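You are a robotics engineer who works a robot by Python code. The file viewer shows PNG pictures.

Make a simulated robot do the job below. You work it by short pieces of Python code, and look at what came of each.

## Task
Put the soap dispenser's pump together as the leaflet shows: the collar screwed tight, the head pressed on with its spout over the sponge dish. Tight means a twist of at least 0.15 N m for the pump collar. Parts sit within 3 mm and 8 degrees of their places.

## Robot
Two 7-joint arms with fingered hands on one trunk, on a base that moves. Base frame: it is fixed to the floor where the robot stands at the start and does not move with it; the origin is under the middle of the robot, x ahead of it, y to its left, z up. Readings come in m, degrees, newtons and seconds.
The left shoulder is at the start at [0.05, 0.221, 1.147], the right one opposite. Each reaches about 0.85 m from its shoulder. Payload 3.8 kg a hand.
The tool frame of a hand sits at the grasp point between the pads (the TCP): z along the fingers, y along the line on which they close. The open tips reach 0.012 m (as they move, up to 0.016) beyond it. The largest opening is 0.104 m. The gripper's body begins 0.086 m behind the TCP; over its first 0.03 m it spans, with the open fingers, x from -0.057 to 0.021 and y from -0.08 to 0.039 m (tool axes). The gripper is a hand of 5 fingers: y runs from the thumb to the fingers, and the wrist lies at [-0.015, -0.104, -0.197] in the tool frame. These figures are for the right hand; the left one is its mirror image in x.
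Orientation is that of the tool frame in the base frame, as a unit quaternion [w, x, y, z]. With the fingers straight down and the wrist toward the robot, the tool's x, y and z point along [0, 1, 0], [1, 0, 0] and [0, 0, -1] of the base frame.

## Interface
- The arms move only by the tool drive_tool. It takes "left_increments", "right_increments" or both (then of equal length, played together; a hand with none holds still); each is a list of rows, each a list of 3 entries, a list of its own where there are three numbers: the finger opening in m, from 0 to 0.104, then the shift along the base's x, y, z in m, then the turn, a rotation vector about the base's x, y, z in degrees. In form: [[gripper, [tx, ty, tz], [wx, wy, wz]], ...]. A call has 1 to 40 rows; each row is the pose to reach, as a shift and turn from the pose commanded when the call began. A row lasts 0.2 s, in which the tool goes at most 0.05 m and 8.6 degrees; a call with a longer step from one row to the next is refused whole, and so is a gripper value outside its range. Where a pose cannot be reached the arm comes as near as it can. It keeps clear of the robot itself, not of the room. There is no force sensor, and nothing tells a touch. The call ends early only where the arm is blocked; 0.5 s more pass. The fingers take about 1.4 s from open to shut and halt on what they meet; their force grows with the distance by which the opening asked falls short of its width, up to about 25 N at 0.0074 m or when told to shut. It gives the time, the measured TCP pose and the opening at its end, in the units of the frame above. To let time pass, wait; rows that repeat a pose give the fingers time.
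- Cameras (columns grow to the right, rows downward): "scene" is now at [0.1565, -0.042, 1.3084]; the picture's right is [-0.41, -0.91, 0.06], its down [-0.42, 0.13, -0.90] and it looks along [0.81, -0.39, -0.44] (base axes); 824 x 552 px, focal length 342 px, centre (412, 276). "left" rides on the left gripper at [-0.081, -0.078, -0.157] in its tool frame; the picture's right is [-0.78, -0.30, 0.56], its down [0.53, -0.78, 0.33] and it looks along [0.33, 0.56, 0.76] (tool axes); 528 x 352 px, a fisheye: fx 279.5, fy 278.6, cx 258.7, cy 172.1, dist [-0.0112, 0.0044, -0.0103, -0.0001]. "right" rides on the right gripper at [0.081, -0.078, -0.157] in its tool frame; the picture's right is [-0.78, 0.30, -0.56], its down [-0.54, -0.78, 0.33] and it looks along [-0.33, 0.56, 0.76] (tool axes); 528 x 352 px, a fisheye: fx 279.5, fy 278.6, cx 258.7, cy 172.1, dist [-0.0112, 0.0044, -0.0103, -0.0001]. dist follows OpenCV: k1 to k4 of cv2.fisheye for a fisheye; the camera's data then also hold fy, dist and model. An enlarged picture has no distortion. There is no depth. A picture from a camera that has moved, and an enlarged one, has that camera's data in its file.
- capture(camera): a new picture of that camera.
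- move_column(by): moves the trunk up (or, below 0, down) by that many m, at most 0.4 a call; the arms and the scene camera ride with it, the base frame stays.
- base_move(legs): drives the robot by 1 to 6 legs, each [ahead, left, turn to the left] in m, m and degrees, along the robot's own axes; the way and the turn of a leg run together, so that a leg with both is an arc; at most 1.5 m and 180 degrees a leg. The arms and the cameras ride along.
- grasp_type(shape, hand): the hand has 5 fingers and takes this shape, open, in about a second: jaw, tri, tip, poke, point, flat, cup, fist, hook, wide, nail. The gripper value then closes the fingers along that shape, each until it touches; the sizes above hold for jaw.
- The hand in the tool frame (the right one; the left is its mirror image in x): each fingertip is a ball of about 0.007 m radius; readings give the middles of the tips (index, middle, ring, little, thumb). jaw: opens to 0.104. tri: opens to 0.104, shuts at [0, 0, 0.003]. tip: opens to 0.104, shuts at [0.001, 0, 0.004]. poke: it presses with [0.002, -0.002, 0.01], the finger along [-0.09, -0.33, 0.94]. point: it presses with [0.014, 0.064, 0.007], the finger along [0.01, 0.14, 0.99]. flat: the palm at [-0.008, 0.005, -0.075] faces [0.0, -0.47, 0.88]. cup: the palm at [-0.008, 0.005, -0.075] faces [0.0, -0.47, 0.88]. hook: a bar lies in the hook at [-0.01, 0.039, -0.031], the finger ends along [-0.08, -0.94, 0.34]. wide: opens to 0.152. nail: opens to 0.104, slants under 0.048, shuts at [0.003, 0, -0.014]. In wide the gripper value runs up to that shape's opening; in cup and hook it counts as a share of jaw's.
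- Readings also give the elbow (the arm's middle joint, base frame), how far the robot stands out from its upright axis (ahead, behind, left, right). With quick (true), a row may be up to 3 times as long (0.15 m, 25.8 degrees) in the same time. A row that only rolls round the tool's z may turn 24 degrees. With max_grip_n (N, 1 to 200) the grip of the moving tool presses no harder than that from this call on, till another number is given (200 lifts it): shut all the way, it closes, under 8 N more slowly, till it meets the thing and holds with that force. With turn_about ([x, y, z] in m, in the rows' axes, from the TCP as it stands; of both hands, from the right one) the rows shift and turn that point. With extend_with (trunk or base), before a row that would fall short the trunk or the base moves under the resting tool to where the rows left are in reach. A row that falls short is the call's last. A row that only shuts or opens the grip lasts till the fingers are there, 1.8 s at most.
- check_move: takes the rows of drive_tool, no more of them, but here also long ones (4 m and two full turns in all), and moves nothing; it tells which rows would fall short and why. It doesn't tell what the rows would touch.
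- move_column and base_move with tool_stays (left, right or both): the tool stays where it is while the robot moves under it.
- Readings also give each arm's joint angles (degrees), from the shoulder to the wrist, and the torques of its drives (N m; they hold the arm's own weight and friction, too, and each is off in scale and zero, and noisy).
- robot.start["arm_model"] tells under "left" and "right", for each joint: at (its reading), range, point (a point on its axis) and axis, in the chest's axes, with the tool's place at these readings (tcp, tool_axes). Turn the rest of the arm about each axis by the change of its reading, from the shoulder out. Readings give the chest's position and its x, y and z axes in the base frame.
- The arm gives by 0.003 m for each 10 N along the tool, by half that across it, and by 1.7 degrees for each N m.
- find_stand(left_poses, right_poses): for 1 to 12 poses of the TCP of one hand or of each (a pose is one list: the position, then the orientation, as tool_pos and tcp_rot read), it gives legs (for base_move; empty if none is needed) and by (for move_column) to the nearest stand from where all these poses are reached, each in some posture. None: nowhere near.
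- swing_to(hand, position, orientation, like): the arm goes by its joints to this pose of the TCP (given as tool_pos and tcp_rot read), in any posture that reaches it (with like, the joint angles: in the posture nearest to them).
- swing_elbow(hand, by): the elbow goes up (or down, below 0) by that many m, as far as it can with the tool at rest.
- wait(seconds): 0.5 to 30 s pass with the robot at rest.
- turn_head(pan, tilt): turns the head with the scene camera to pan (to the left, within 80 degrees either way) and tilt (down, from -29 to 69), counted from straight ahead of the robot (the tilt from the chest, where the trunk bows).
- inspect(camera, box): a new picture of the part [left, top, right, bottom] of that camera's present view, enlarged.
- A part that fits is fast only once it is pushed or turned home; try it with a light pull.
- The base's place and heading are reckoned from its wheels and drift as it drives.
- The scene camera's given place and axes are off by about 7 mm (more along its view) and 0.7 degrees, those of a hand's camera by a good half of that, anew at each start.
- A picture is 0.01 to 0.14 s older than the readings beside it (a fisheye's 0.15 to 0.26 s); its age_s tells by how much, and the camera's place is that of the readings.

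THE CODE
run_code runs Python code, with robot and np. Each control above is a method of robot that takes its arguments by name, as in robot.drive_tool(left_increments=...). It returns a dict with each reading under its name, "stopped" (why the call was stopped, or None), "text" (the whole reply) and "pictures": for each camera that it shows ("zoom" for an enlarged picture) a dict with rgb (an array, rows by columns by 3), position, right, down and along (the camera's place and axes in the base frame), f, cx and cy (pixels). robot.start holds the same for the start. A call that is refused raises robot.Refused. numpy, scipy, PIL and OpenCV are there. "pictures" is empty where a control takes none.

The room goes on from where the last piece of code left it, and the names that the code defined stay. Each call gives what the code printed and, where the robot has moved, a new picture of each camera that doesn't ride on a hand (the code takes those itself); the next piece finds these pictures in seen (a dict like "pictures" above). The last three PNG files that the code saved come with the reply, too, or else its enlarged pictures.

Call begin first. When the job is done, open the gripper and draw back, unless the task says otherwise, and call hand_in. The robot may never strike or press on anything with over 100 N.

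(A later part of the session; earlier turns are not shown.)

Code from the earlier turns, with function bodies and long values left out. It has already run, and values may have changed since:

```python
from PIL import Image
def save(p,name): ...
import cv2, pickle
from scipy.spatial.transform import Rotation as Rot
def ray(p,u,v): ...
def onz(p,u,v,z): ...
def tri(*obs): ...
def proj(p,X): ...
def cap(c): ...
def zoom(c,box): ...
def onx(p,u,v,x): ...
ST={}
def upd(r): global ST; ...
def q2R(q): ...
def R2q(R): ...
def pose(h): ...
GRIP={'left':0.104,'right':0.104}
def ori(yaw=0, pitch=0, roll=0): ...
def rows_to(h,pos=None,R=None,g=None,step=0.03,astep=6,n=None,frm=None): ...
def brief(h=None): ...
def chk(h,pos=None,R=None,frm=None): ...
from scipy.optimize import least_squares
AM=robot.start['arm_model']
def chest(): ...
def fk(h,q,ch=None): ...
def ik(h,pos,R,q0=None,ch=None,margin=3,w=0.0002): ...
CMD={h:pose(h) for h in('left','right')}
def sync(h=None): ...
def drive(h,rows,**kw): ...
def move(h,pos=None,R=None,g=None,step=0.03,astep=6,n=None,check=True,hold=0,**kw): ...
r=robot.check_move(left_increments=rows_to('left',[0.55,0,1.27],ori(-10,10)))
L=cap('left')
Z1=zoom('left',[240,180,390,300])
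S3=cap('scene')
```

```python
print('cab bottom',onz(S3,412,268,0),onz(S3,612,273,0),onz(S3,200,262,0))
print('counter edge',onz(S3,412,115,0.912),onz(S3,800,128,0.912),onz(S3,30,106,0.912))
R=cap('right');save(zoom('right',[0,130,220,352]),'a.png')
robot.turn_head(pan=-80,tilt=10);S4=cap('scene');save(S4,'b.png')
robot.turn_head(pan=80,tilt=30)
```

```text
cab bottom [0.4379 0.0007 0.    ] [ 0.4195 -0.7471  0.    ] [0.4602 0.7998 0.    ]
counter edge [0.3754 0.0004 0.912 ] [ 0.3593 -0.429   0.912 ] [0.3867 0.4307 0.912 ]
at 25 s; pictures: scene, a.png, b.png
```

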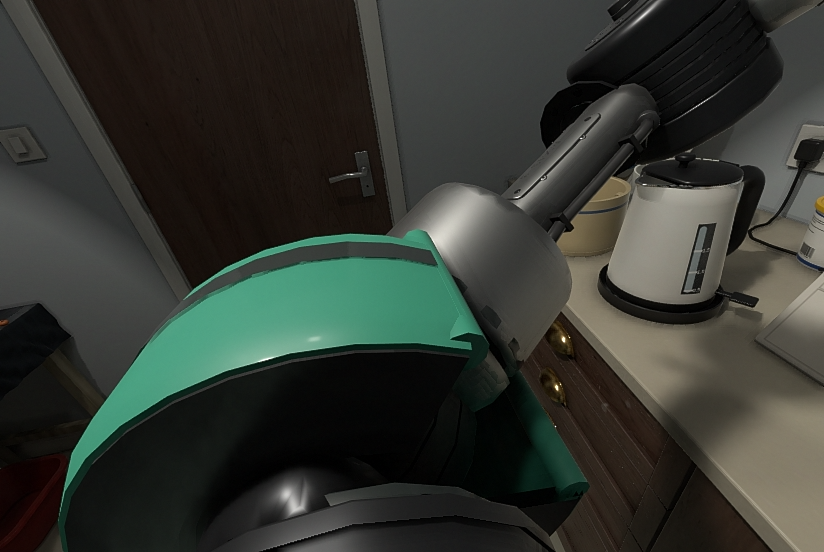

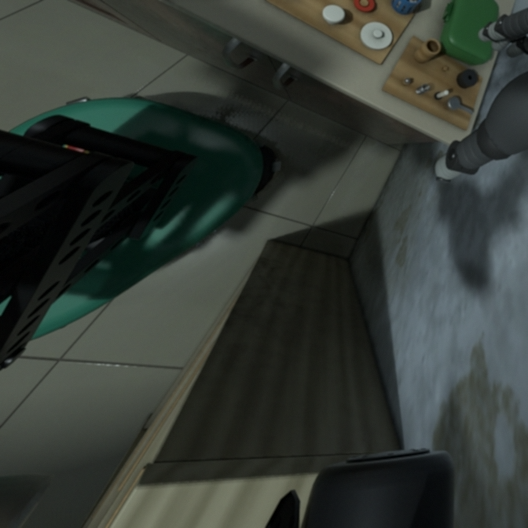

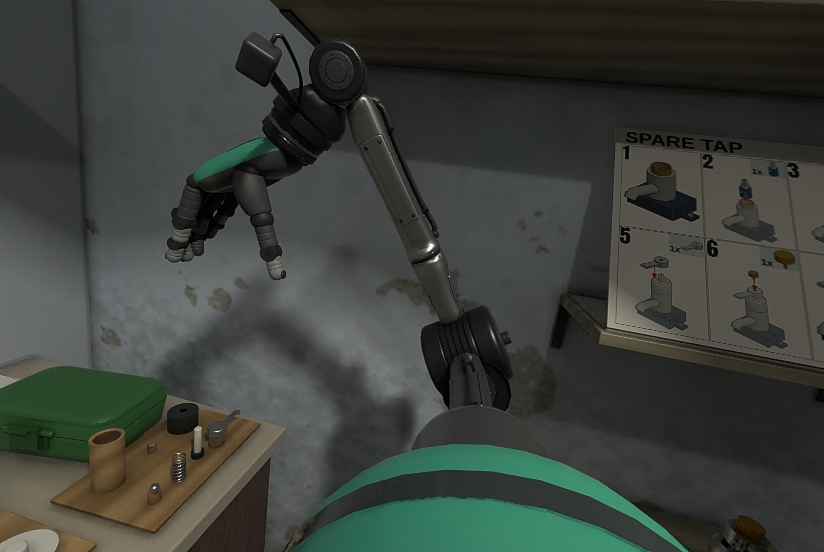

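```python
Zb=zoom('right',[0,130,220,352])
print('low cab corner',onz(Zb,270,240,0),onz(Zb,350,258,0),'wall corner',onz(Zb,403,145,0))
print('wheel',onz(Zb,278,170,0.05),'base pts',[onz(Zb,u,v,0.2).round(3) for u,v in[(262,170),(240,130),(200,115),(110,98),(240,210),(150,275),(35,338)]])
def ony(p,u,v,y):
    o,d=ray(p,u,v);return o+d*(y-o[1])/d[1]
a=ony(S4,563,294,-0.75);print('tap shelf',a,onz(S4,603,332,a[2]),onz(S4,820,372,a[2]))
a=ony(S4,370,66,-0.75);b=ony(S4,800,95,-0.75);print('upper',a,b,onz(S4,275,5,b[2]),onz(S4,820,0,b[2]))
print('handles',tri((S3,502,152),(Zb,232,45)),tri((S3,570,155),(Zb,283,68)))
```

```text
low cab corner [-0.0825 -0.4083  0.    ] [-0.0811 -0.7406  0.    ] wall corner [ 0.4227 -0.7375  0.    ]
wheel [ 0.1406 -0.2793  0.05  ] base pts [array([ 0.139, -0.243,  0.2  ]), array([ 0.229, -0.102,  0.2  ]), array([0.23 , 0.022, 0.2  ]), array([0.192, 0.223, 0.2  ]), array([ 0.021, -0.265,  0.2  ]), array([-0.156, -0.18 ,  0.2  ]), array([-0.282, -0.078,  0.2  ])]
tap shelf [-0.0996 -0.75    1.2206] [-0.0947 -0.5359  1.2206] [-0.322  -0.5311  1.2206]
upper [ 0.3107 -0.75    1.5748] [-0.3669 -0.75    1.5815] [ 0.3969 -0.5852  1.5815] [-0.2037 -0.5278  1.5815]
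handles (array([ 0.369 , -0.1226,  0.8388]), [0.0081, 0.0081]) (array([ 0.369 , -0.2117,  0.8368]), [0.0051, 0.0051])
at 25 s; pictures: 066_zoom.png
```

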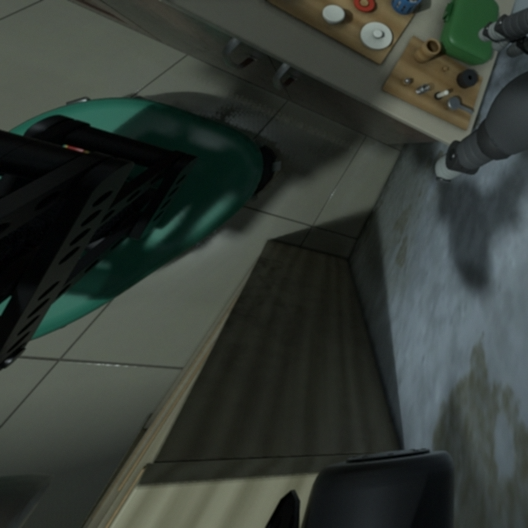

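```python
robot.turn_head(pan=0,tilt=25)
def show(): print({k:ST[k] for k in['trunk travel left (down, up)','robot x, y, heading','stands out','chest position','chest axes']})
upd(robot.move_column(by=-0.1));show();brief()
upd(robot.move_column(by=0.1));show()
upd(robot.move_column(by=0.1,tool_stays='both'));show();brief();sync()
```

```text
{'trunk travel left (down, up)': [-0.132, 0.324], 'robot x, y, heading': [0.0008, -0.002, -0.2], 'stands out': [0.625, 0.325, 0.418, 0.574], 'chest position': [0.0518, -0.001, 1.0524], 'chest axes': [[0.962, 0.0001, -0.2731], [0.0, 1.0, 0.0004], [0.2731, -0.0003, 0.962]]}
left [0.552  0.0485 1.1738] z [ 0.177 -0.034 -0.984] y [ 0.969 -0.169  0.18 ] w 0.1037 J [130.0, 29.8, -65.7, 93.2, -105.4, 96.6, -129.1] elb [0.3255, 0.3454, 1.1616]
right [ 0.3391 -0.4314  1.1473] z [ 0.001 -0.001 -1.   ] y [ 1.    -0.003  0.001] w 0.1034 J [-16.0, 87.0, 96.2, 110.2, 98.8, -115.9, 19.2] elb [0.0947, -0.5137, 1.0569]
{'trunk travel left (down, up)': [-0.232, 0.224], 'robot x, y, heading': [0.0004, -0.002, -0.2], 'stands out': [0.622, 0.326, 0.412, 0.574], 'chest position': [0.0096, 0.0, 1.1573], 'chest axes': [[0.9909, 0.0, -0.1349], [0.0, 1.0, 0.0001], [0.1349, -0.0001, 0.9909]]}
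{'trunk travel left (down, up)': [-0.33, 0.126], 'robot x, y, heading': [0.0005, -0.002, -0.2], 'stands out': [0.623, 0.325, 0.43, 0.573], 'chest position': [-0.0158, 0.0004, 1.2582], 'chest axes': [[0.999, 0.0, -0.0443], [0.0, 1.0, 0.0001], [0.0443, -0.0001, 0.999]]}
left [0.5483 0.0494 1.2741] z [ 0.175 -0.032 -0.984] y [ 0.969 -0.17   0.178] w 0.1037 J [108.1, 33.8, -77.0, 96.7, -112.4, 81.5, -126.7] elb [0.2694, 0.3597, 1.3331]
right [ 0.3387 -0.4312  1.2433] z [-0.004  0.001 -1.   ] y [ 1.    -0.003 -0.004] w 0.1034 J [-10.2, 73.3, 59.6, 120.7, 85.0, -103.1, 16.5] elb [0.0248, -0.5076, 1.1973]
at 33 s; pictures: scene
```

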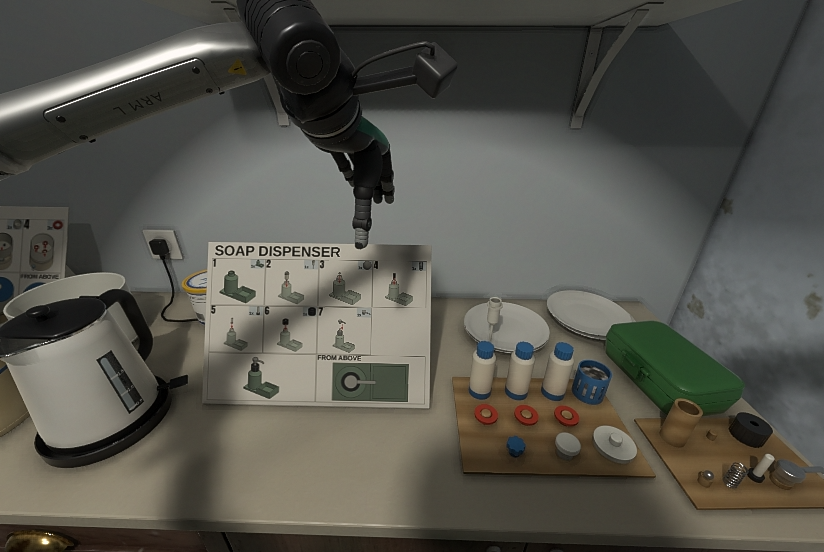

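```python
def chest_at(bx,by,hd,z):
    zs=[1.0524,1.1573,1.2582];xs=[0.051,0.0092,-0.0163];ts=[15.85,7.75,2.54]
    x=np.polyval(np.polyfit(zs,xs,2),z);t=np.polyval(np.polyfit(zs,ts,2),z)
    Rz=Rot.from_euler('z',hd,degrees=True)
    return np.array([bx,by,0])+Rz.apply([x,0,z]),(Rz*Rot.from_euler('y',t,degrees=True)).as_matrix()
def segdist(a,b,c,d,n=30):
    A=np.linspace(a,b,n);B=np.linspace(c,d,n);return np.min(np.linalg.norm(A[:,None]-B[None],axis=2))
LT0=np.array([0.695,-0.036,1.178]);LT1=np.array([0.707,0.39,1.178]);LB0=np.array([0.564,-0.029,0.912])
qs=ST['right_joint angles']
for (bx,by,hd,z) in[(0.06,0.0,50,1.2),(0.06,0.05,55,1.2),(0.06,0.08,55,1.2),(0.06,0.08,55,1.25),(0.06,0.05,60,1.25)]:
    ch=chest_at(bx,by,hd,z);print(bx,by,hd,z)
    q=qs
    for pos,R in[([0.6,-0.05,1.25],ori(50)),([0.85,0.1,1.2],ori(70)),([0.85,0.1,0.99],ori(70)),([0.85,0.1,0.99],ori(80,10)),([0.83,-0.14,1.17],ori(70)),([0.47,-0.1,1.17],ori(70)),([0.46,0.08,0.99],ori(70))]:
        q,e1,e2=ik('right',np.array(pos),R,q,ch);P,_,pts=fk('right',q,ch)
        print('  ',pos,q.round(),round(e1,3),round(e2,1),'elb',pts[3].round(2),'wr',pts[5].round(2),'leaf',round(min(segdist(pts[3],pts[5],LT0,LT1),segdist(pts[3],pts[5],LT0,LB0)),3))
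```

```text
0.06 0.0 50 1.2
   [0.6, -0.05, 1.25] [  -8.   79.   72.  115.   92. -112.   15.] 0.0 0.0 elb [ 0.48 -0.3   1.17] wr [ 0.54 -0.14  1.45] leaf 0.29
   [0.85, 0.1, 1.2] [-52. 133.  54.  23. 136. -80. -47.] 0.0 0.0 elb [ 0.53 -0.09  1.3 ] wr [ 0.83 -0.    1.4 ] leaf 0.168
   [0.85, 0.1, 0.99] [-60. 119.  42.  50. 145. -51. -51.] 0.0 0.0 elb [ 0.54 -0.15  1.24] wr [ 0.83 -0.    1.19] leaf 0.045
   [0.85, 0.1, 0.99] [-63. 116.  43.  49. 161. -53. -72.] 0.002 0.8 elb [ 0.54 -0.17  1.23] wr [ 0.84 -0.04  1.17] leaf 0.059
   [0.83, -0.14, 1.17] [-20.  99.  48.  45. 112. -92. -55.] 0.0 0.0 elb [ 0.5  -0.26  1.25] wr [ 0.81 -0.24  1.37] leaf 0.256
   [0.47, -0.1, 1.17] [ -31.   53.  102.  139.  116. -112.    3.] 0.0 0.0 elb [ 0.38 -0.35  1.08] wr [ 0.45 -0.2   1.37] leaf 0.35
   [0.46, 0.08, 0.99] [   6.   27.   22.  141.   55. -112.   -1.] 0.026 8.3 elb [ 0.38 -0.18  0.94] wr [ 0.49 -0.    1.19] leaf 0.186
0.06 0.05 55 1.2
   [0.6, -0.05, 1.25] [ -52.   68.  119.  114.   99. -112.    7.] 0.0 0.0 elb [ 0.45 -0.27  1.16] wr [ 0.54 -0.14  1.45] leaf 0.291
   [0.85, 0.1, 1.2] [-62. 112. 102.  40.  95. -90. -40.] 0.0 0.0 elb [ 0.55 -0.09  1.26] wr [ 0.83 -0.    1.4 ] leaf 0.139
   [0.85, 0.1, 0.99] [-60.  99.  57.  59. 124. -57. -47.] 0.0 0.0 elb [ 0.54 -0.15  1.21] wr [ 0.83 -0.    1.19] leaf 0.037
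   [0.85, 0.1, 0.99] [-63.  99.  56.  54. 144. -59. -70.] 0.0 0.0 elb [ 0.54 -0.15  1.21] wr [ 0.84 -0.04  1.17] leaf 0.053
   [0.83, -0.14, 1.17] [ -26.   92.   79.   38.   88. -104.  -61.] 0.0 0.0 elb [ 0.51 -0.19  1.23] wr [ 0.81 -0.24  1.37] leaf 0.215
   [0.47, -0.1, 1.17] [ -49.   38.  122.  134.  123. -112.  -12.] 0.0 0.0 elb [ 0.32 -0.31  1.08] wr [ 0.45 -0.2   1.37] leaf 0.353
   [0.46, 0.08, 0.99] [  -9.   26.   48.  141.   72. -112.   -9.] 0.039 12.3 elb [ 0.36 -0.17  0.95] wr [ 0.52 -0.01  1.19] leaf 0.159
0.06 0.08 55 1.2
   [0.6, -0.05, 1.25] [ -57.   64.  124.  112.  101. -112.    3.] 0.0 0.0 elb [ 0.43 -0.26  1.16] wr [ 0.54 -0.14  1.45] leaf 0.293
   [0.85, 0.1, 1.2] [-63. 109. 106.  41.  93. -93. -42.] 0.0 0.0 elb [ 0.54 -0.08  1.25] wr [ 0.83 -0.    1.4 ] leaf 0.135
   [0.85, 0.1, 0.99] [-61.  95.  61.  60. 121. -60. -49.] 0.0 0.0 elb [ 0.53 -0.14  1.2 ] wr [ 0.83 -0.    1.19] leaf 0.03
   [0.85, 0.1, 0.99] [-63.  95.  58.  54. 142. -61. -71.] 0.0 0.0 elb [ 0.53 -0.14  1.2 ] wr [ 0.84 -0.04  1.17] leaf 0.046
   [0.83, -0.14, 1.17] [ -18.   95.   72.   28.   85. -106.  -68.] 0.0 0.0 elb [ 0.52 -0.16  1.24] wr [ 0.81 -0.24  1.37] leaf 0.202
   [0.47, -0.1, 1.17] [ 126.  144.  -55.  130.  124. -112.  -17.] 0.011 0.8 elb [ 0.3  -0.29  1.1 ] wr [ 0.46 -0.19  1.37] leaf 0.347
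   [0.46, 0.08, 0.99] [ 92. 135. -91. 141. 109. -56. -18.] 0.039 12.5 elb [ 0.34 -0.3   1.21] wr [ 0.53 -0.03  1.18] leaf 0.154
0.06 0.08 55 1.25
   [0.6, -0.05, 1.25] [ -42.   59.  105.  119.   94. -112.    2.] 0.0 0.0 elb [ 0.42 -0.25  1.16] wr [ 0.54 -0.14  1.45] leaf 0.295
   [0.85, 0.1, 1.2] [-59. 105.  83.  47. 107. -82. -43.] 0.0 0.0 elb [ 0.53 -0.11  1.29] wr [ 0.83 -0.    1.4 ] leaf 0.166
   [0.85, 0.1, 0.99] [-63. 101.  46.  55. 137. -51. -57.] 0.0 0.0 elb [ 0.53 -0.13  1.26] wr [ 0.83 -0.    1.19] leaf 0.044
   [0.85, 0.1, 0.99] [-63. 101.  39.  50. 161. -55. -82.] 0.003 0.8 elb [ 0.53 -0.12  1.26] wr [ 0.84 -0.04  1.17] leaf 0.049
   [0.83, -0.14, 1.17] [ -34.   88.   79.   38.   90. -100.  -66.] 0.0 0.0 elb [ 0.5  -0.18  1.26] wr [ 0.81 -0.24  1.37] leaf 0.222
   [0.47, -0.1, 1.17] [ -47.   27.  114.  136.  116. -112.  -23.] 0.0 0.0 elb [ 0.27 -0.28  1.1 ] wr [ 0.45 -0.2   1.37] leaf 0.353
   [0.46, 0.08, 0.99] [ -14.    7.   52.  141.   60. -112.  -30.] 0.033 10.4 elb [ 0.27 -0.11  0.97] wr [ 0.51 -0.03  1.18] leaf 0.165
0.06 0.05 60 1.25
   [0.6, -0.05, 1.25] [ -46.   56.  111.  121.   94. -112.    4.] 0.0 0.0 elb [ 0.43 -0.26  1.16] wr [ 0.54 -0.14  1.45] leaf 0.294
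   [0.85, 0.1, 1.2] [-63.  99.  92.  51. 100. -84. -39.] 0.0 0.0 elb [ 0.54 -0.12  1.28] wr [ 0.83 -0.    1.4 ] leaf 0.158
   [0.85, 0.1, 0.99] [-63.  93.  52.  59. 127. -52. -51.] 0.0 0.0 elb [ 0.54 -0.15  1.25] wr [ 0.83 -0.    1.19] leaf 0.045
   [0.85, 0.1, 0.99] [-63.  95.  44.  52. 153. -55. -78.] 0.0 0.0 elb [ 0.54 -0.14  1.25] wr [ 0.84 -0.04  1.17] leaf 0.054
   [0.83, -0.14, 1.17] [ -47.   80.   97.   46.   86. -102.  -61.] 0.0 0.0 elb [ 0.51 -0.2   1.24] wr [ 0.81 -0.24  1.37] leaf 0.223
   [0.47, -0.1, 1.17] [ -47.   24.  118.  139.  117. -112.  -20.] 0.0 0.0 elb [ 0.28 -0.29  1.1 ] wr [ 0.45 -0.2   1.37] leaf 0.353
   [0.46, 0.08, 0.99] [ -13.    7.   53.  141.   58. -112.  -27.] 0.036 11.5 elb [ 0.28 -0.12  0.97] wr [ 0.52 -0.02  1.18] leaf 0.158
at 33 s; pictures: none, as the robot has not moved
```

```python
S_a=cap('scene')
upd(robot.base_move(legs=[[0,0,55]]));print(ST['stopped']);show()
hd=np.radians(ST['robot x, y, heading'][2]);d=np.array([0.06,-0.02])-np.array(ST['robot x, y, heading'][:2])
upd(robot.base_move(legs=[[float(d[0]*np.cos(hd)+d[1]*np.sin(hd)),float(-d[0]*np.sin(hd)+d[1]*np.cos(hd)),0]]));print(ST['stopped']);show();brief();sync()
upd(robot.turn_head(pan=-50,tilt=25))
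save(cap('right'),'a.png')
```

```text
None
{'trunk travel left (down, up)': [-0.33, 0.127], 'robot x, y, heading': [-0.0014, -0.0028, 54.6], 'stands out': [0.623, 0.389, 0.431, 0.573], 'chest position': [-0.0096, -0.0136, 1.2594], 'chest axes': [[0.5786, 0.8144, -0.0442], [-0.8152, 0.5792, -0.0002], [0.0254, 0.0361, 0.999]]}
None
{'trunk travel left (down, up)': [-0.33, 0.127], 'robot x, y, heading': [0.062, -0.0156, 54.7], 'stands out': [0.622, 0.392, 0.43, 0.573], 'chest position': [0.0532, -0.0318, 1.2591], 'chest axes': [[0.5788, 0.8143, -0.044], [-0.8151, 0.5793, 0.0001], [0.0255, 0.0358, 0.999]]}
left [0.3397 0.4569 1.2756] z [ 0.126  0.126 -0.984] y [0.7   0.691 0.179] w 0.1037 J [108.2, 33.7, -77.0, 96.6, -112.3, 81.6, -126.7] elb [-0.0733, 0.4084, 1.3339]
right [0.6087 0.0075 1.2439] z [-0.001 -0.004 -1.   ] y [ 0.579  0.815 -0.004] w 0.1034 J [-10.1, 73.4, 59.6, 120.7, 85.1, -103.2, 16.6] elb [0.4893, -0.2915, 1.1965]
at 39 s; pictures: scene, a.png
```

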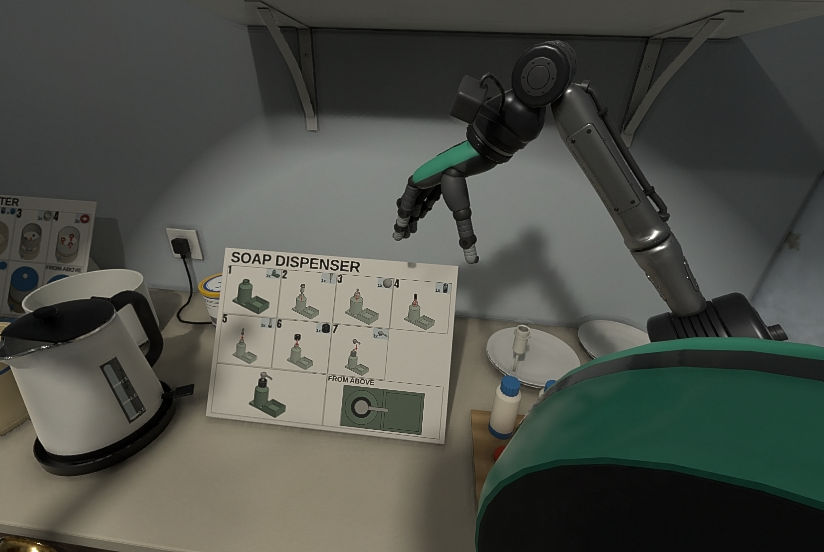

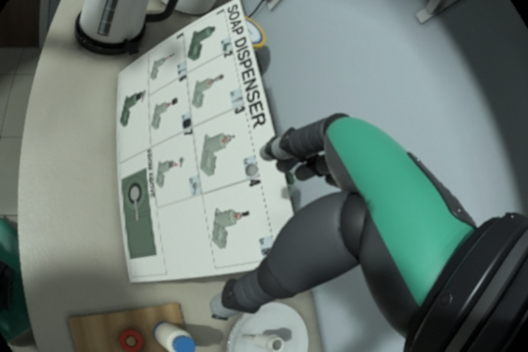

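```python
move('right',[0.72,-0.08,1.235],ori(70))
move('right',[0.83,-0.06,1.20],ori(85))
brief('right')
R1=cap('right');save(R1,'a.png')
u,v=proj(R1,[0.85,0.05,0.97])[0];ZR1=zoom('right',[u-80,v-80,u+80,v+80]);save(ZR1,'b.png')
```

```text
right [ 0.8296 -0.0579  1.2009] z [-0.008  0.002 -1.   ] y [0.092 0.996 0.002] w 0.1034 J [-28.6, 105.4, 36.0, 43.3, 130.3, -87.0, -64.8] elb [0.5199, -0.2308, 1.3256]
at 42 s; pictures: scene, a.png, b.png
```

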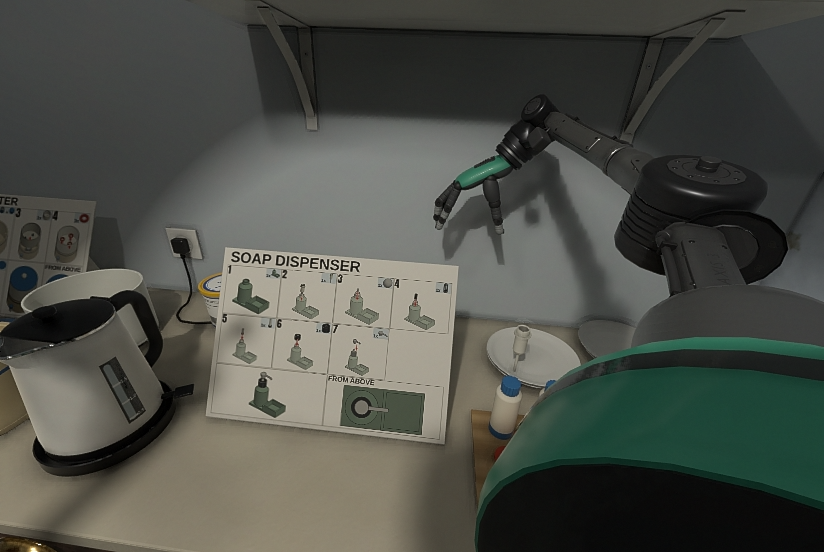

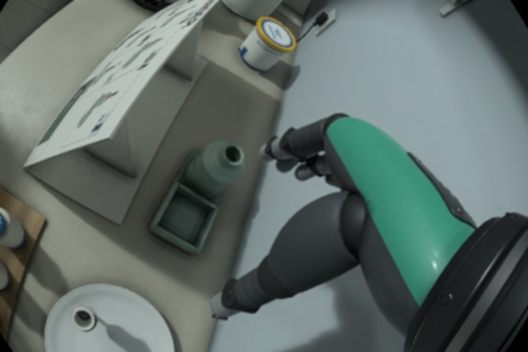

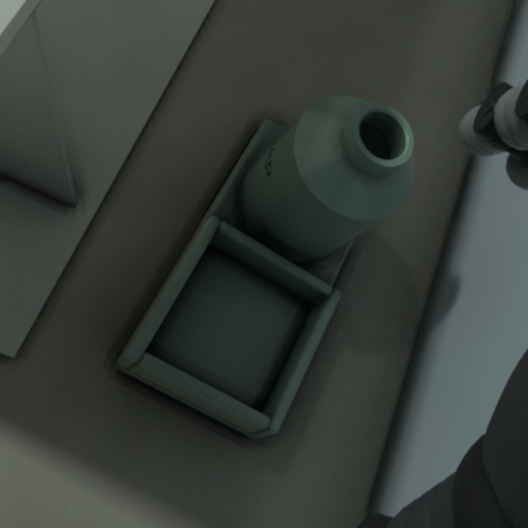

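```python
move('right',[0.85,0.07,1.15],ori(85))
brief('right')
R2=cap('right');save(R2,'a.png')
u,v=proj(R2,[0.85,0.06,0.98])[0];ZR2=zoom('right',[u-90,v-90,u+90,v+90]);save(ZR2,'b.png')
```

```text
right [0.8504 0.0717 1.1518] z [ 0.  0. -1.] y [0.092 0.996 0.   ] w 0.1034 J [-58.6, 122.6, 43.1, 30.2, 150.0, -76.3, -66.5] elb [0.544, -0.1311, 1.3213]
at 44 s; pictures: scene, a.png, b.png
```

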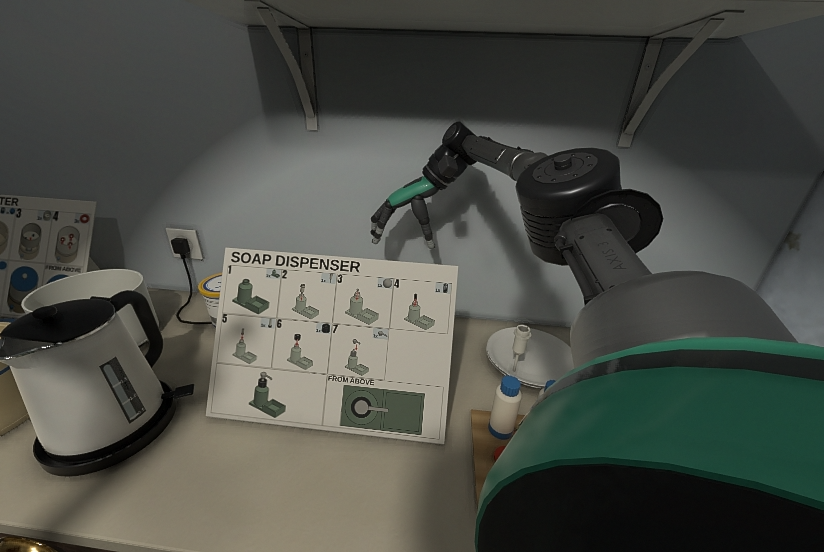

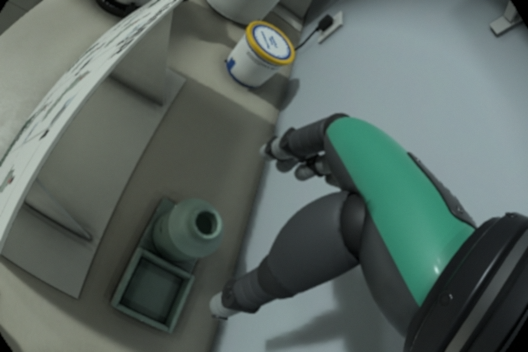

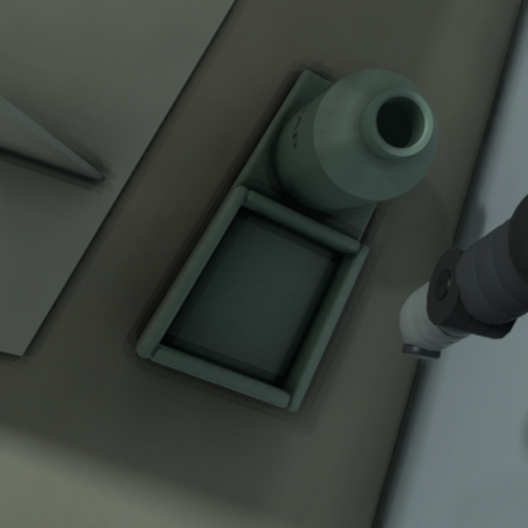

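```python
neck=tri((ZR1,383,135),(ZR2,401,123));print('neck',neck)
for nm,a,b in[('dish far L',(213,215),(239,185)),('dish far R',(341,291),(369,247)),('dish near R',(277,432),(297,411)),('plate far L',(265,119),(305,69)),('leaf foot',(14,357),(21,355))]:
    print(nm,tri((ZR1,*a),(ZR2,*b)))
nz=neck[0][2]
print('neck od',np.linalg.norm(onz(ZR2,369,123,nz)-onz(ZR2,434,123,nz)),'id',np.linalg.norm(onz(ZR2,377,123,nz)-onz(ZR2,426,123,nz)))
print('body',onz(ZR2,313,135,nz-0.03),onz(ZR2,438,135,nz-0.03))
print('leaf TR',tri((R1,109,139),(R2,0,255)),tri((R1,109,139),(cap('scene'),458,266)))
print('pump',tri((R1,83,318),(cap('scene'),523,328)))
print('wall',onz(R2,275,130,0.912),onz(R2,215,330,0.912))
```

```text
neck (array([0.8548, 0.0965, 1.0396]), [0.001, 0.001])
dish far L (array([0.8097, 0.059 , 0.9481]), [0.0005, 0.0005])
dish far R (array([0.892 , 0.0501, 0.9513]), [0.0008, 0.0008])
dish near R (array([ 0.8842, -0.0342,  0.9492]), [0.0008, 0.0008])
plate far L (array([0.8191, 0.1452, 0.921 ]), [0.0008, 0.0008])
leaf foot (array([ 0.7572, -0.0384,  0.9153]), [0.0006, 0.0006])
neck od 0.034861266343067424 id 0.026267410930615895
body [0.8242 0.0829 1.0096] [0.8894 0.1094 1.0096]
leaf TR (array([ 0.7052, -0.0172,  1.1273]), [0.0015, 0.0015]) (array([ 0.714 , -0.0377,  1.1723]), [0.0014, 0.0014])
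pump (array([ 0.7492, -0.1792,  1.032 ]), [0.0003, 0.0003])
wall [0.9743 0.3904 0.912 ] [ 0.9619 -0.0153  0.912 ]
at 44 s; pictures: none, as the robot has not moved
```

```python
def grip(h,g,n=1,**kw):
    return drive(h,[[float(g),[0,0,0],[0,0,0]]]*n,**kw)
def shape(h,s):
    upd(robot.grasp_type(shape=s,hand=h));GRIP[h]=0.104
TIPS={}
for s in['tip','tri']:
    shape('right',s)
    for g in[0.104,0.06,0.04,0.03,0.02,0.01]:
        grip('right',g);TIPS[s,g]=np.array(ST['right_fingertips']);print(s,g,ST['right_grip_width'],ST['right_fingertips'])
        if g==0.03: save(zoom('right',[170,110,370,310]),s+'.png')
grip('right',0.07)
```

```text
tip 0.104 0.0987 [[-0.0003, 0.0585, 0.0014], [-0.0087, -0.0039, -0.0468], [-0.0255, -0.0069, -0.0557], [-0.0359, -0.0085, -0.061], [-0.0001, -0.0592, 0.0014]]
tip 0.06 0.0585 [[-0.0003, 0.0372, 0.004], [-0.0087, -0.0039, -0.0468], [-0.0246, -0.0079, -0.0562], [-0.0374, -0.0078, -0.0626], [-0.0004, -0.038, 0.0033]]
tip 0.04 0.0408 [[0.0015, 0.0269, 0.0045], [-0.0087, -0.0039, -0.0468], [-0.0245, -0.0068, -0.0565], [-0.0361, -0.0077, -0.0623], [-0.0002, -0.0279, 0.0025]]
tip 0.03 0.0274 [[0.0007, 0.0168, 0.0027], [-0.0085, -0.0042, -0.0477], [-0.0245, -0.0068, -0.0565], [-0.0361, -0.0077, -0.0623], [-0.0002, -0.0175, 0.0024]]
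tip 0.02 0.0216 [[-0.0004, 0.0157, 0.0033], [-0.0085, -0.0041, -0.0466], [-0.0253, -0.0069, -0.0553], [-0.0378, -0.0071, -0.0614], [0.0005, -0.017, 0.003]]
tip 0.01 0.0107 [[0.0013, 0.0094, 0.0031], [-0.0089, -0.0046, -0.0484], [-0.0254, -0.0073, -0.0564], [-0.0378, -0.0071, -0.0614], [0.0007, -0.0099, 0.002]]
tri 0.104 0.1038 [[0.0086, 0.0578, 0.0036], [-0.0087, 0.0584, 0.0045], [-0.0248, -0.0061, -0.0553], [-0.0378, -0.0071, -0.0614], [0.0006, -0.0587, 0.0021]]
tri 0.06 0.0567 [[0.0082, 0.0362, 0.0049], [-0.0091, 0.036, 0.0043], [-0.0248, -0.0071, -0.0557], [-0.0359, -0.008, -0.0622], [0.0, -0.0352, 0.0033]]
tri 0.04 0.0394 [[0.007, 0.0269, 0.0041], [-0.0091, 0.0271, 0.0039], [-0.0252, -0.0063, -0.0543], [-0.0359, -0.008, -0.0622], [-0.0002, -0.0279, 0.0036]]
tri 0.03 0.0295 [[0.0085, 0.0186, 0.0027], [-0.0087, 0.0197, 0.0036], [-0.0251, -0.007, -0.0566], [-0.036, -0.0081, -0.063], [0.0015, -0.0164, 0.0016]]
tri 0.02 0.0198 [[0.0078, 0.0169, 0.0042], [-0.0089, 0.0182, 0.004], [-0.0251, -0.0077, -0.0554], [-0.0372, -0.0081, -0.0612], [0.0, -0.0178, 0.0029]]
tri 0.01 0.0096 [[0.0082, 0.0125, 0.0042], [-0.0086, 0.0124, 0.0043], [-0.0251, -0.0077, -0.0554], [-0.035, -0.0074, -0.0619], [0.0005, -0.012, 0.0029]]
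at 59 s; pictures: scene, tip.png, tri.png
```

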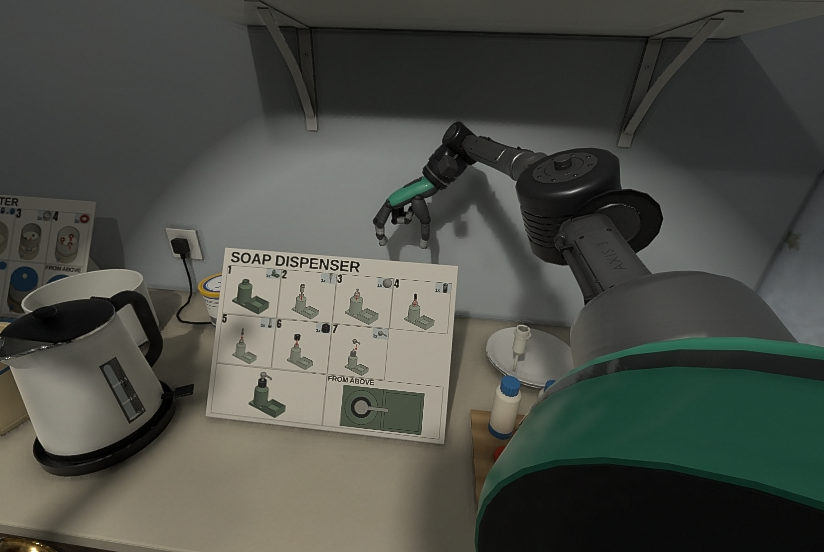

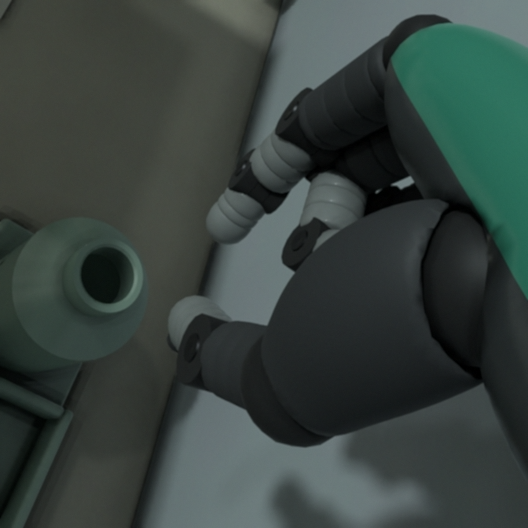

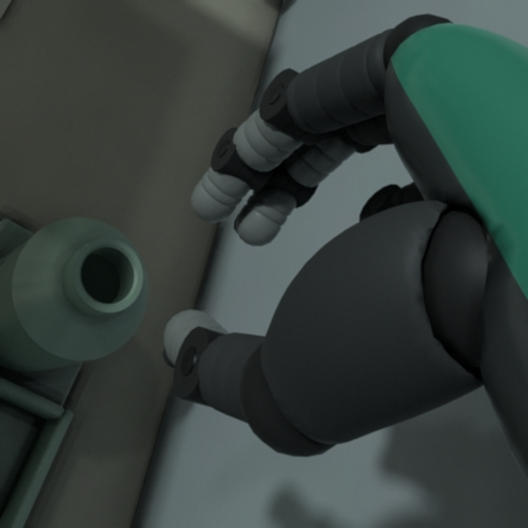

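```python
upd(robot.wait(seconds=0.5));print(ST['right_grip_width'],ST['right_fingertips'])
move('right',[0.855,0.0965,1.075],ori(85))
brief('right')
P,_,pts=fk('right',ST['right_joint angles']);LT0=np.array([0.714,-0.038,1.175]);LT1=np.array([0.725,0.39,1.175]);print(segdist(pts[3],pts[5],LT0,LT1))
R3=cap('right');save(R3,'a.png')
u,v=proj(R3,neck[0])[0];ZR3=zoom('right',[u-70,v-70,u+70,v+70]);save(ZR3,'b.png')
save(zoom('scene',[330,130,550,300]),'c.png')
```

```text
0.0706 [[0.0088, 0.042, 0.0041], [-0.0084, 0.0428, 0.004], [-0.0244, -0.0086, -0.0555], [-0.035, -0.0074, -0.0619], [-0.0005, -0.043, 0.0029]]
right hand would fall short: row 3 (row 3: joint 1, 5 at its end (1 is at the shoulder); short by 0.008 m and 0.0 degrees; another posture of the arm reaches the last pose; with extend_with the robot looks for a place from which the rows are in reach)
right fingertips at the last pose, as now bent (base frame): [[0.85, 0.139, 1.072], [0.868, 0.138, 1.072], [0.879, 0.087, 1.131], [0.89, 0.086, 1.138], [0.851, 0.054, 1.073]]
Traceback (most recent call last):
  File "code22", line 3, in <module>
    move('right',[0.855,0.0965,1.075],ori(85))
    ~~~~^^^^^^^^^^^^^^^^^^^^^^^^^^^^^^^^^^^^^^
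  File "code10", line 21, in move
    print(c['text']);raise Exception('short')
                     ^^^^^^^^^^^^^^^^^^^^^^^^
Exception: short
at 60 s; pictures: scene
```

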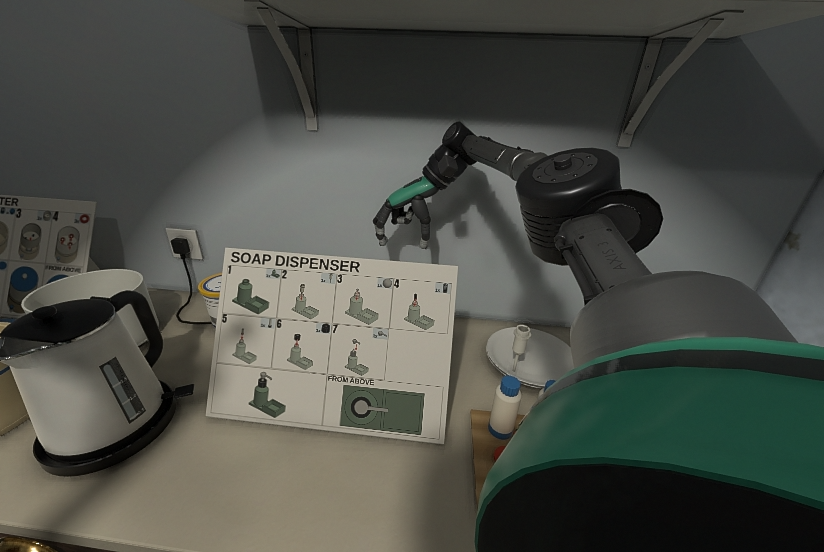

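```python
LT0=np.array([0.714,-0.038,1.175]);LT1=np.array([0.725,0.39,1.175]);LB0=np.array([0.575,-0.035,0.912])
def ik_e(h,pos,R,ez,q0=None,ch=None,margin=1):
    m=AM[h];rg=np.array(m['range'],float);lo=rg[:,0]+margin;hi=rg[:,1]-margin
    q0=np.array(ST[h+'_joint angles'] if q0 is None else q0,float);q0=np.clip(q0,lo+.01,hi-.01)
    def f(q):
        P,Rq,pts=fk(h,q,ch)
        return np.r_[P-pos,0.2*(Rq*R.inv()).as_rotvec(),0.05*(pts[3][2]-ez)]
    s=least_squares(f,q0,bounds=(lo,hi),x_scale=50,max_nfev=80)
    e=f(s.x);return s.x,np.linalg.norm(e[:3]),np.degrees(np.linalg.norm(e[3:6])/0.2)
for z in[1.259,1.2]:
  ch=chest_at(0.062,-0.0156,54.7,z)
  for R in[ori(85),ori(75)]:
    for ez in[1.3,1.25,1.2,1.15]:
        q,e1,e2=ik_e('right',np.array([0.855,0.0965,1.033]),R,ez,ch=ch);P,_,pts=fk('right',q,ch)
        print(z,ez,q.round(),round(e1,4),round(e2,1),pts[3].round(3),round(min(segdist(pts[3],pts[5],LT0,LT1),segdist(pts[3],pts[5],LT0,LB0)),3))
```

```text
1.259 1.3 [-65. 121.  32.  41. 163. -58. -73.] 0.0072 2.2 [ 0.547 -0.132  1.297] 0.086
1.259 1.25 [-65. 121.  32.  41. 163. -58. -73.] 0.0072 2.2 [ 0.547 -0.132  1.297] 0.086
1.259 1.2 [-65. 121.  32.  41. 163. -58. -73.] 0.0072 2.2 [ 0.547 -0.132  1.297] 0.086
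1.259 1.15 [-65. 121.  32.  41. 163. -58. -73.] 0.0072 2.2 [ 0.547 -0.132  1.297] 0.086
1.259 1.3 [-64. 121.  31.  43. 162. -53. -63.] 0.0 0.0 [ 0.546 -0.134  1.3  ] 0.085
1.259 1.25 [-65. 120.  35.  43. 158. -53. -62.] 0.0001 0.0 [ 0.546 -0.137  1.296] 0.084
1.259 1.2 [-65. 120.  35.  43. 158. -53. -62.] 0.0001 0.0 [ 0.546 -0.137  1.296] 0.084
1.259 1.15 [-65. 120.  35.  43. 157. -53. -62.] 0.0002 0.1 [ 0.546 -0.138  1.296] 0.084
1.2 1.3 [-56. 123.  29.  37. 163. -67. -71.] 0.0002 0.1 [ 0.551 -0.118  1.255] 0.07
1.2 1.25 [-58. 122.  36.  36. 158. -68. -70.] 0.0 0.0 [ 0.552 -0.121  1.25 ] 0.068
1.2 1.2 [-65. 118.  55.  37. 142. -70. -66.] 0.0 0.0 [ 0.554 -0.129  1.235] 0.063
1.2 1.15 [-65. 118.  55.  37. 142. -70. -66.] 0.0001 0.0 [ 0.554 -0.129  1.235] 0.063
1.2 1.3 [-45. 122.  17.  49. 163. -56. -61.] 0.0001 0.0 [ 0.544 -0.139  1.279] 0.078
1.2 1.25 [-54. 114.  42.  49. 140. -59. -53.] 0.0 0.0 [ 0.549 -0.156  1.25 ] 0.07
1.2 1.2 [-65. 111.  64.  49. 127. -63. -49.] 0.0 0.0 [ 0.551 -0.162  1.229] 0.064
1.2 1.15 [-65. 111.  64.  49. 127. -63. -49.] 0.0001 0.0 [ 0.551 -0.162  1.229] 0.064
at 60 s; pictures: none, as the robot has not moved
```

```python
move('right',[0.85,0.06,1.15],ori(78))
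upd(robot.move_column(by=-0.04,tool_stays='both'));print(ST['stopped']);sync();brief()
move('right',[0.855,0.0965,1.075],ori(78),step=0.02)
brief('right')
P,_,pts=fk('right',ST['right_joint angles']);print(segdist(pts[3],pts[5],LT0,LT1))
R3=cap('right');save(R3,'a.png')
u,v=proj(R3,neck[0])[0];ZR3=zoom('right',[u-70,v-70,u+70,v+70]);save(ZR3,'b.png')
save(zoom('scene',[330,130,550,300]),'c.png')
```

```text
None
left [0.339  0.4567 1.2764] z [ 0.128  0.126 -0.984] y [0.7   0.691 0.179] w 0.1037 J [112.9, 32.0, -74.0, 93.5, -109.7, 85.4, -129.0] elb [-0.0633, 0.4133, 1.3087]
right [0.8502 0.0604 1.1531] z [-0.004  0.    -1.   ] y [ 0.211  0.978 -0.   ] w 0.0708 J [-44.4, 117.5, 41.3, 40.2, 139.2, -74.4, -54.5] elb [0.5387, -0.1611, 1.3006]
right [0.8553 0.0968 1.0736] z [ 0.004 -0.002 -1.   ] y [ 0.211  0.978 -0.002] w 0.0708 J [-56.3, 118.4, 43.4, 42.2, 144.0, -64.1, -56.7] elb [0.5498, -0.1429, 1.2761]
0.10326985074396111
at 64 s; pictures: scene, a.png, b.png, c.png
```

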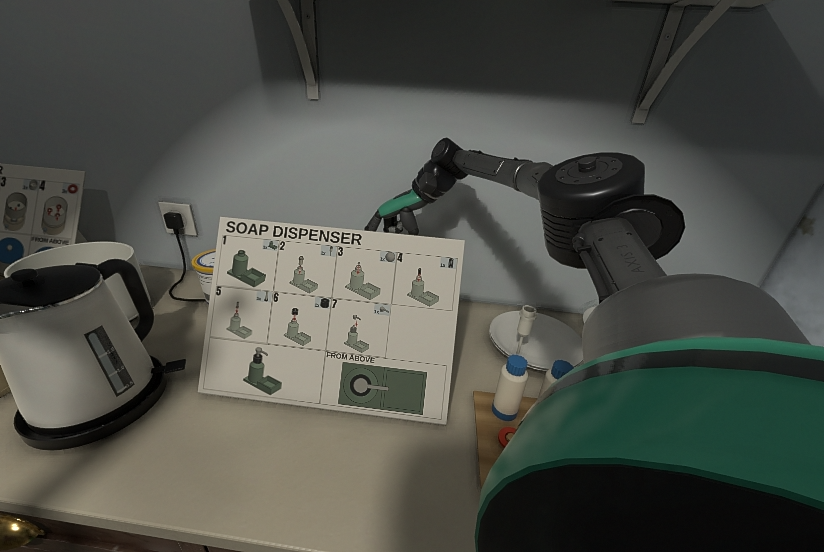

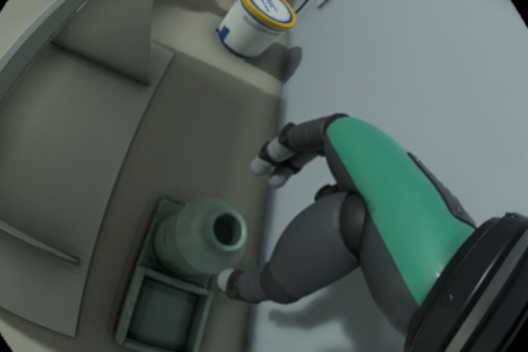

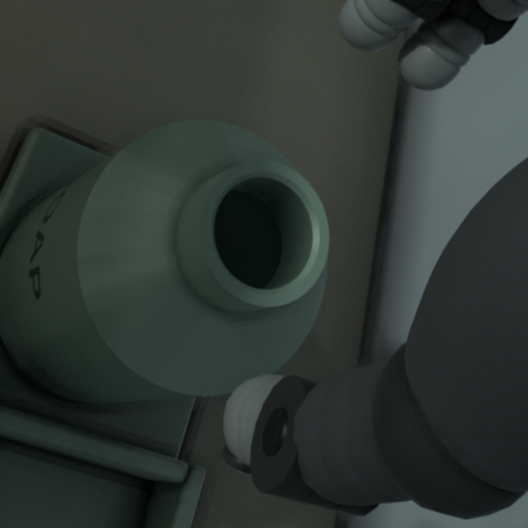

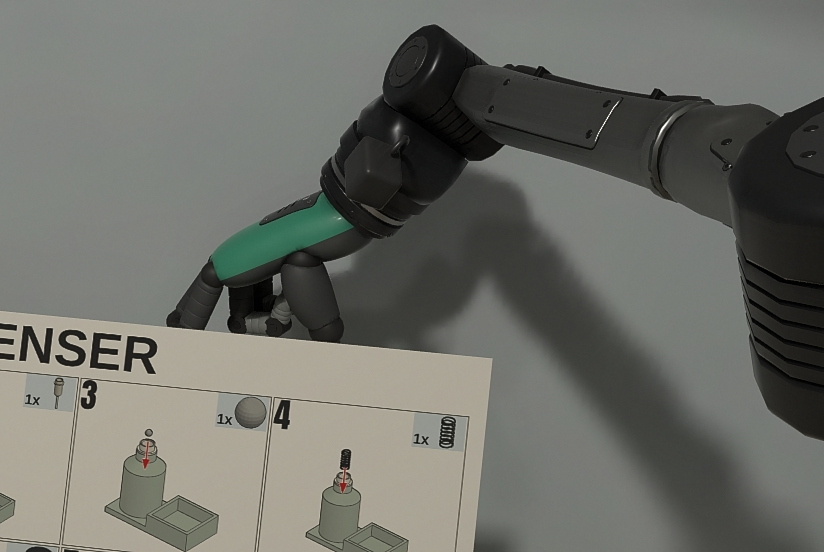

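```python
neck=tri((ZR1,383,135),(ZR2,401,123),(ZR3,266,234));print(neck)
# neck height: lower rim near side
c=neck[0]
def circle(c,r,n=60): 
    t=np.linspace(0,2*np.pi,n);return np.array(c)+np.stack([r*np.cos(t),r*np.sin(t),0*t],1)
def overlay(p,curves,name,gain=1.0,up=1):
    im=np.clip(np.asarray(p['rgb']).astype(float)*gain,0,255).astype('uint8').copy()
    if up!=1: im=cv2.resize(im,None,fx=up,fy=up,interpolation=cv2.INTER_CUBIC)
    cols=[(255,0,0),(0,255,0),(0,128,255),(255,255,0),(255,0,255),(0,255,255)]
    for i,cv in enumerate(curves):
        for u,v in proj(p,cv): cv2.circle(im,(int(round((u+.5)*up-.5)),int(round((v+.5)*up-.5))),1,cols[i%6],-1)
    Image.fromarray(im).save(name)
overlay(ZR3,[circle(c,0.017),circle(c-[0,0,0.018],0.017),circle(c-[0,0,0.034],0.035),circle(c,0.0125)],'a.png',1.8,1.5)
print([onz(R3,u,v,1.175) for u,v in[(2,92),(40,45),(75,3)]],[onz(R2,u,v,1.175) for u,v in[(2,255),(60,115),(170,5)]],[onz(R1,u,v,1.175) for u,v in[(109,139),(160,65),(215,2)]])
print(R3['position'])
```

```text
(array([0.8555, 0.0987, 1.0351]), [0.0007, 0.0019, 0.0017])
[array([0.7237, 0.066 , 1.175 ]), array([0.7244, 0.082 , 1.175 ]), array([0.723 , 0.1011, 1.175 ])] [array([ 0.7202, -0.0112,  1.175 ]), array([0.712, 0.064, 1.175]), array([0.7169, 0.1911, 1.175 ])] [array([ 0.7142, -0.0405,  1.175 ]), array([0.7141, 0.0446, 1.175 ]), array([0.715 , 0.1853, 1.175 ])]
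[0.7586 0.0389 1.2311]
at 64 s; pictures: a.png
```

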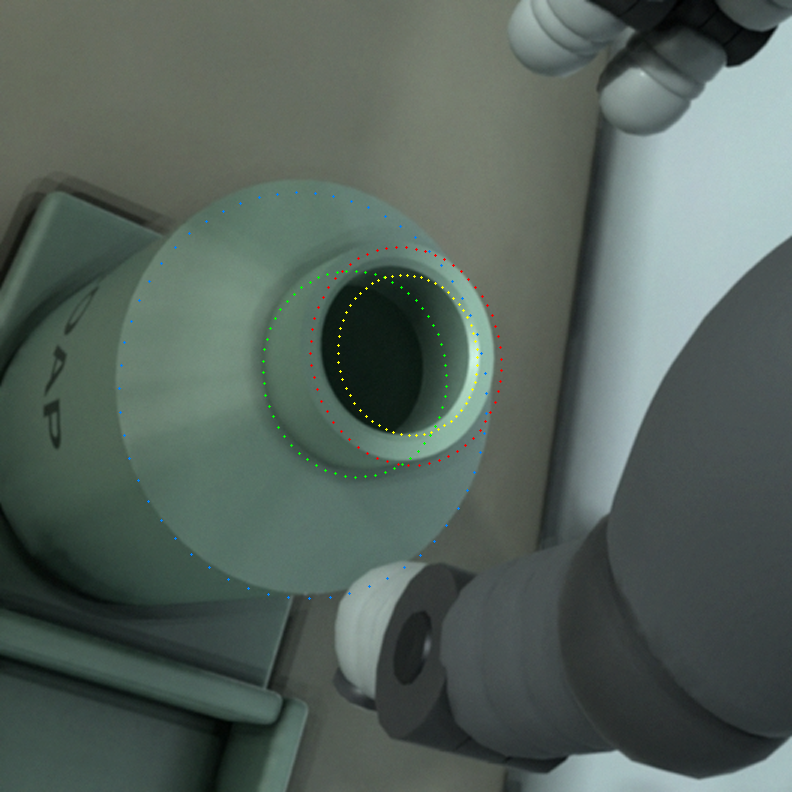

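```python
def tips(h):
    p,R=pose(h);return p+R.apply(np.array(ST[h+'_fingertips']))
def sphere_outline(p,c,r,n=40):
    d=np.array(c)-p['position'];d/=np.linalg.norm(d);a=np.cross(d,[0,0,1.]);a/=np.linalg.norm(a);b=np.cross(d,a)
    t=np.linspace(0,2*np.pi,n);return c+r*(np.outer(np.cos(t),a)+np.outer(np.sin(t),b))
Zt=zoom('right',[180,130,350,300])
T=tips('right')
overlay(Zt,[sphere_outline(Zt,T[i],0.007) for i in(0,1,4)],'a.png',1.8,1.5)
for R in[ori(83,0,4),ori(83,0,-4),ori(80,0,-5)]:
    q,e1,e2=ik('right',np.array([0.855,0.098,1.03]),R,margin=1);print(q.round(),e1,e2,np.array([0.855,0.098,1.03])+R.apply([0.081,-0.078,-0.157]))
```

```text
[-65. 124.  36.  33. 163. -67. -69.] 0.004283847759201263 1.3578514838377929 [0.7762 0.0291 1.1923]
[-61. 117.  44.  46. 145. -59. -65.] 2.6481092828340052e-08 1.3588990483416263e-05 [0.7544 0.0318 1.181 ]
[-57. 115.  42.  50. 141. -55. -60.] 8.412615571634332e-08 3.580820250725181e-05 [0.7485 0.0376 1.1793]
at 64 s; pictures: a.png
```

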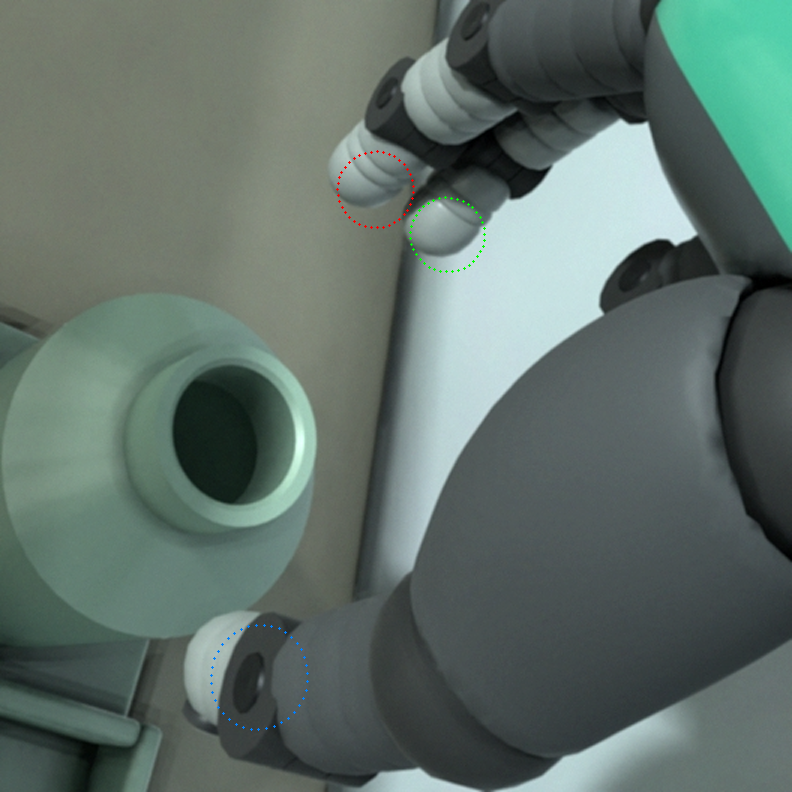

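```python
off=0.0026*Zt['right']+0.002*Zt['down'];print(off)
c=np.array([0.8555,0.0987,1.037])
o,d=ray(ZR3,268,236);o=o+off;c=o+d*(1.037-o[2])/d[2];print(c)
NECK0=c
move('right',[c[0],c[1],1.05],ori(79,0,1.5),step=0.01)
move('right',[c[0],c[1],1.032],ori(79,0,1.5),step=0.006)
brief('right')
R4=cap('right');save(R4,'a.png')
Zt=zoom('right',[180,130,350,300]);overlay(Zt,[],'b.png',1.8,1.5)
save(zoom('scene',[330,130,550,300]),'c.png')
```

```text
[ 0.0029 -0.0014  0.0008]
[0.8565 0.0964 1.037 ]
right [0.8571 0.0964 1.0321] z [-0.02   0.004 -1.   ] y [0.189 0.982 0.   ] w 0.0708 J [-65.2, 119.4, 46.4, 38.0, 149.4, -63.3, -62.2] elb [0.5533, -0.1295, 1.2546]
at 66 s; pictures: scene, a.png, b.png, c.png
```

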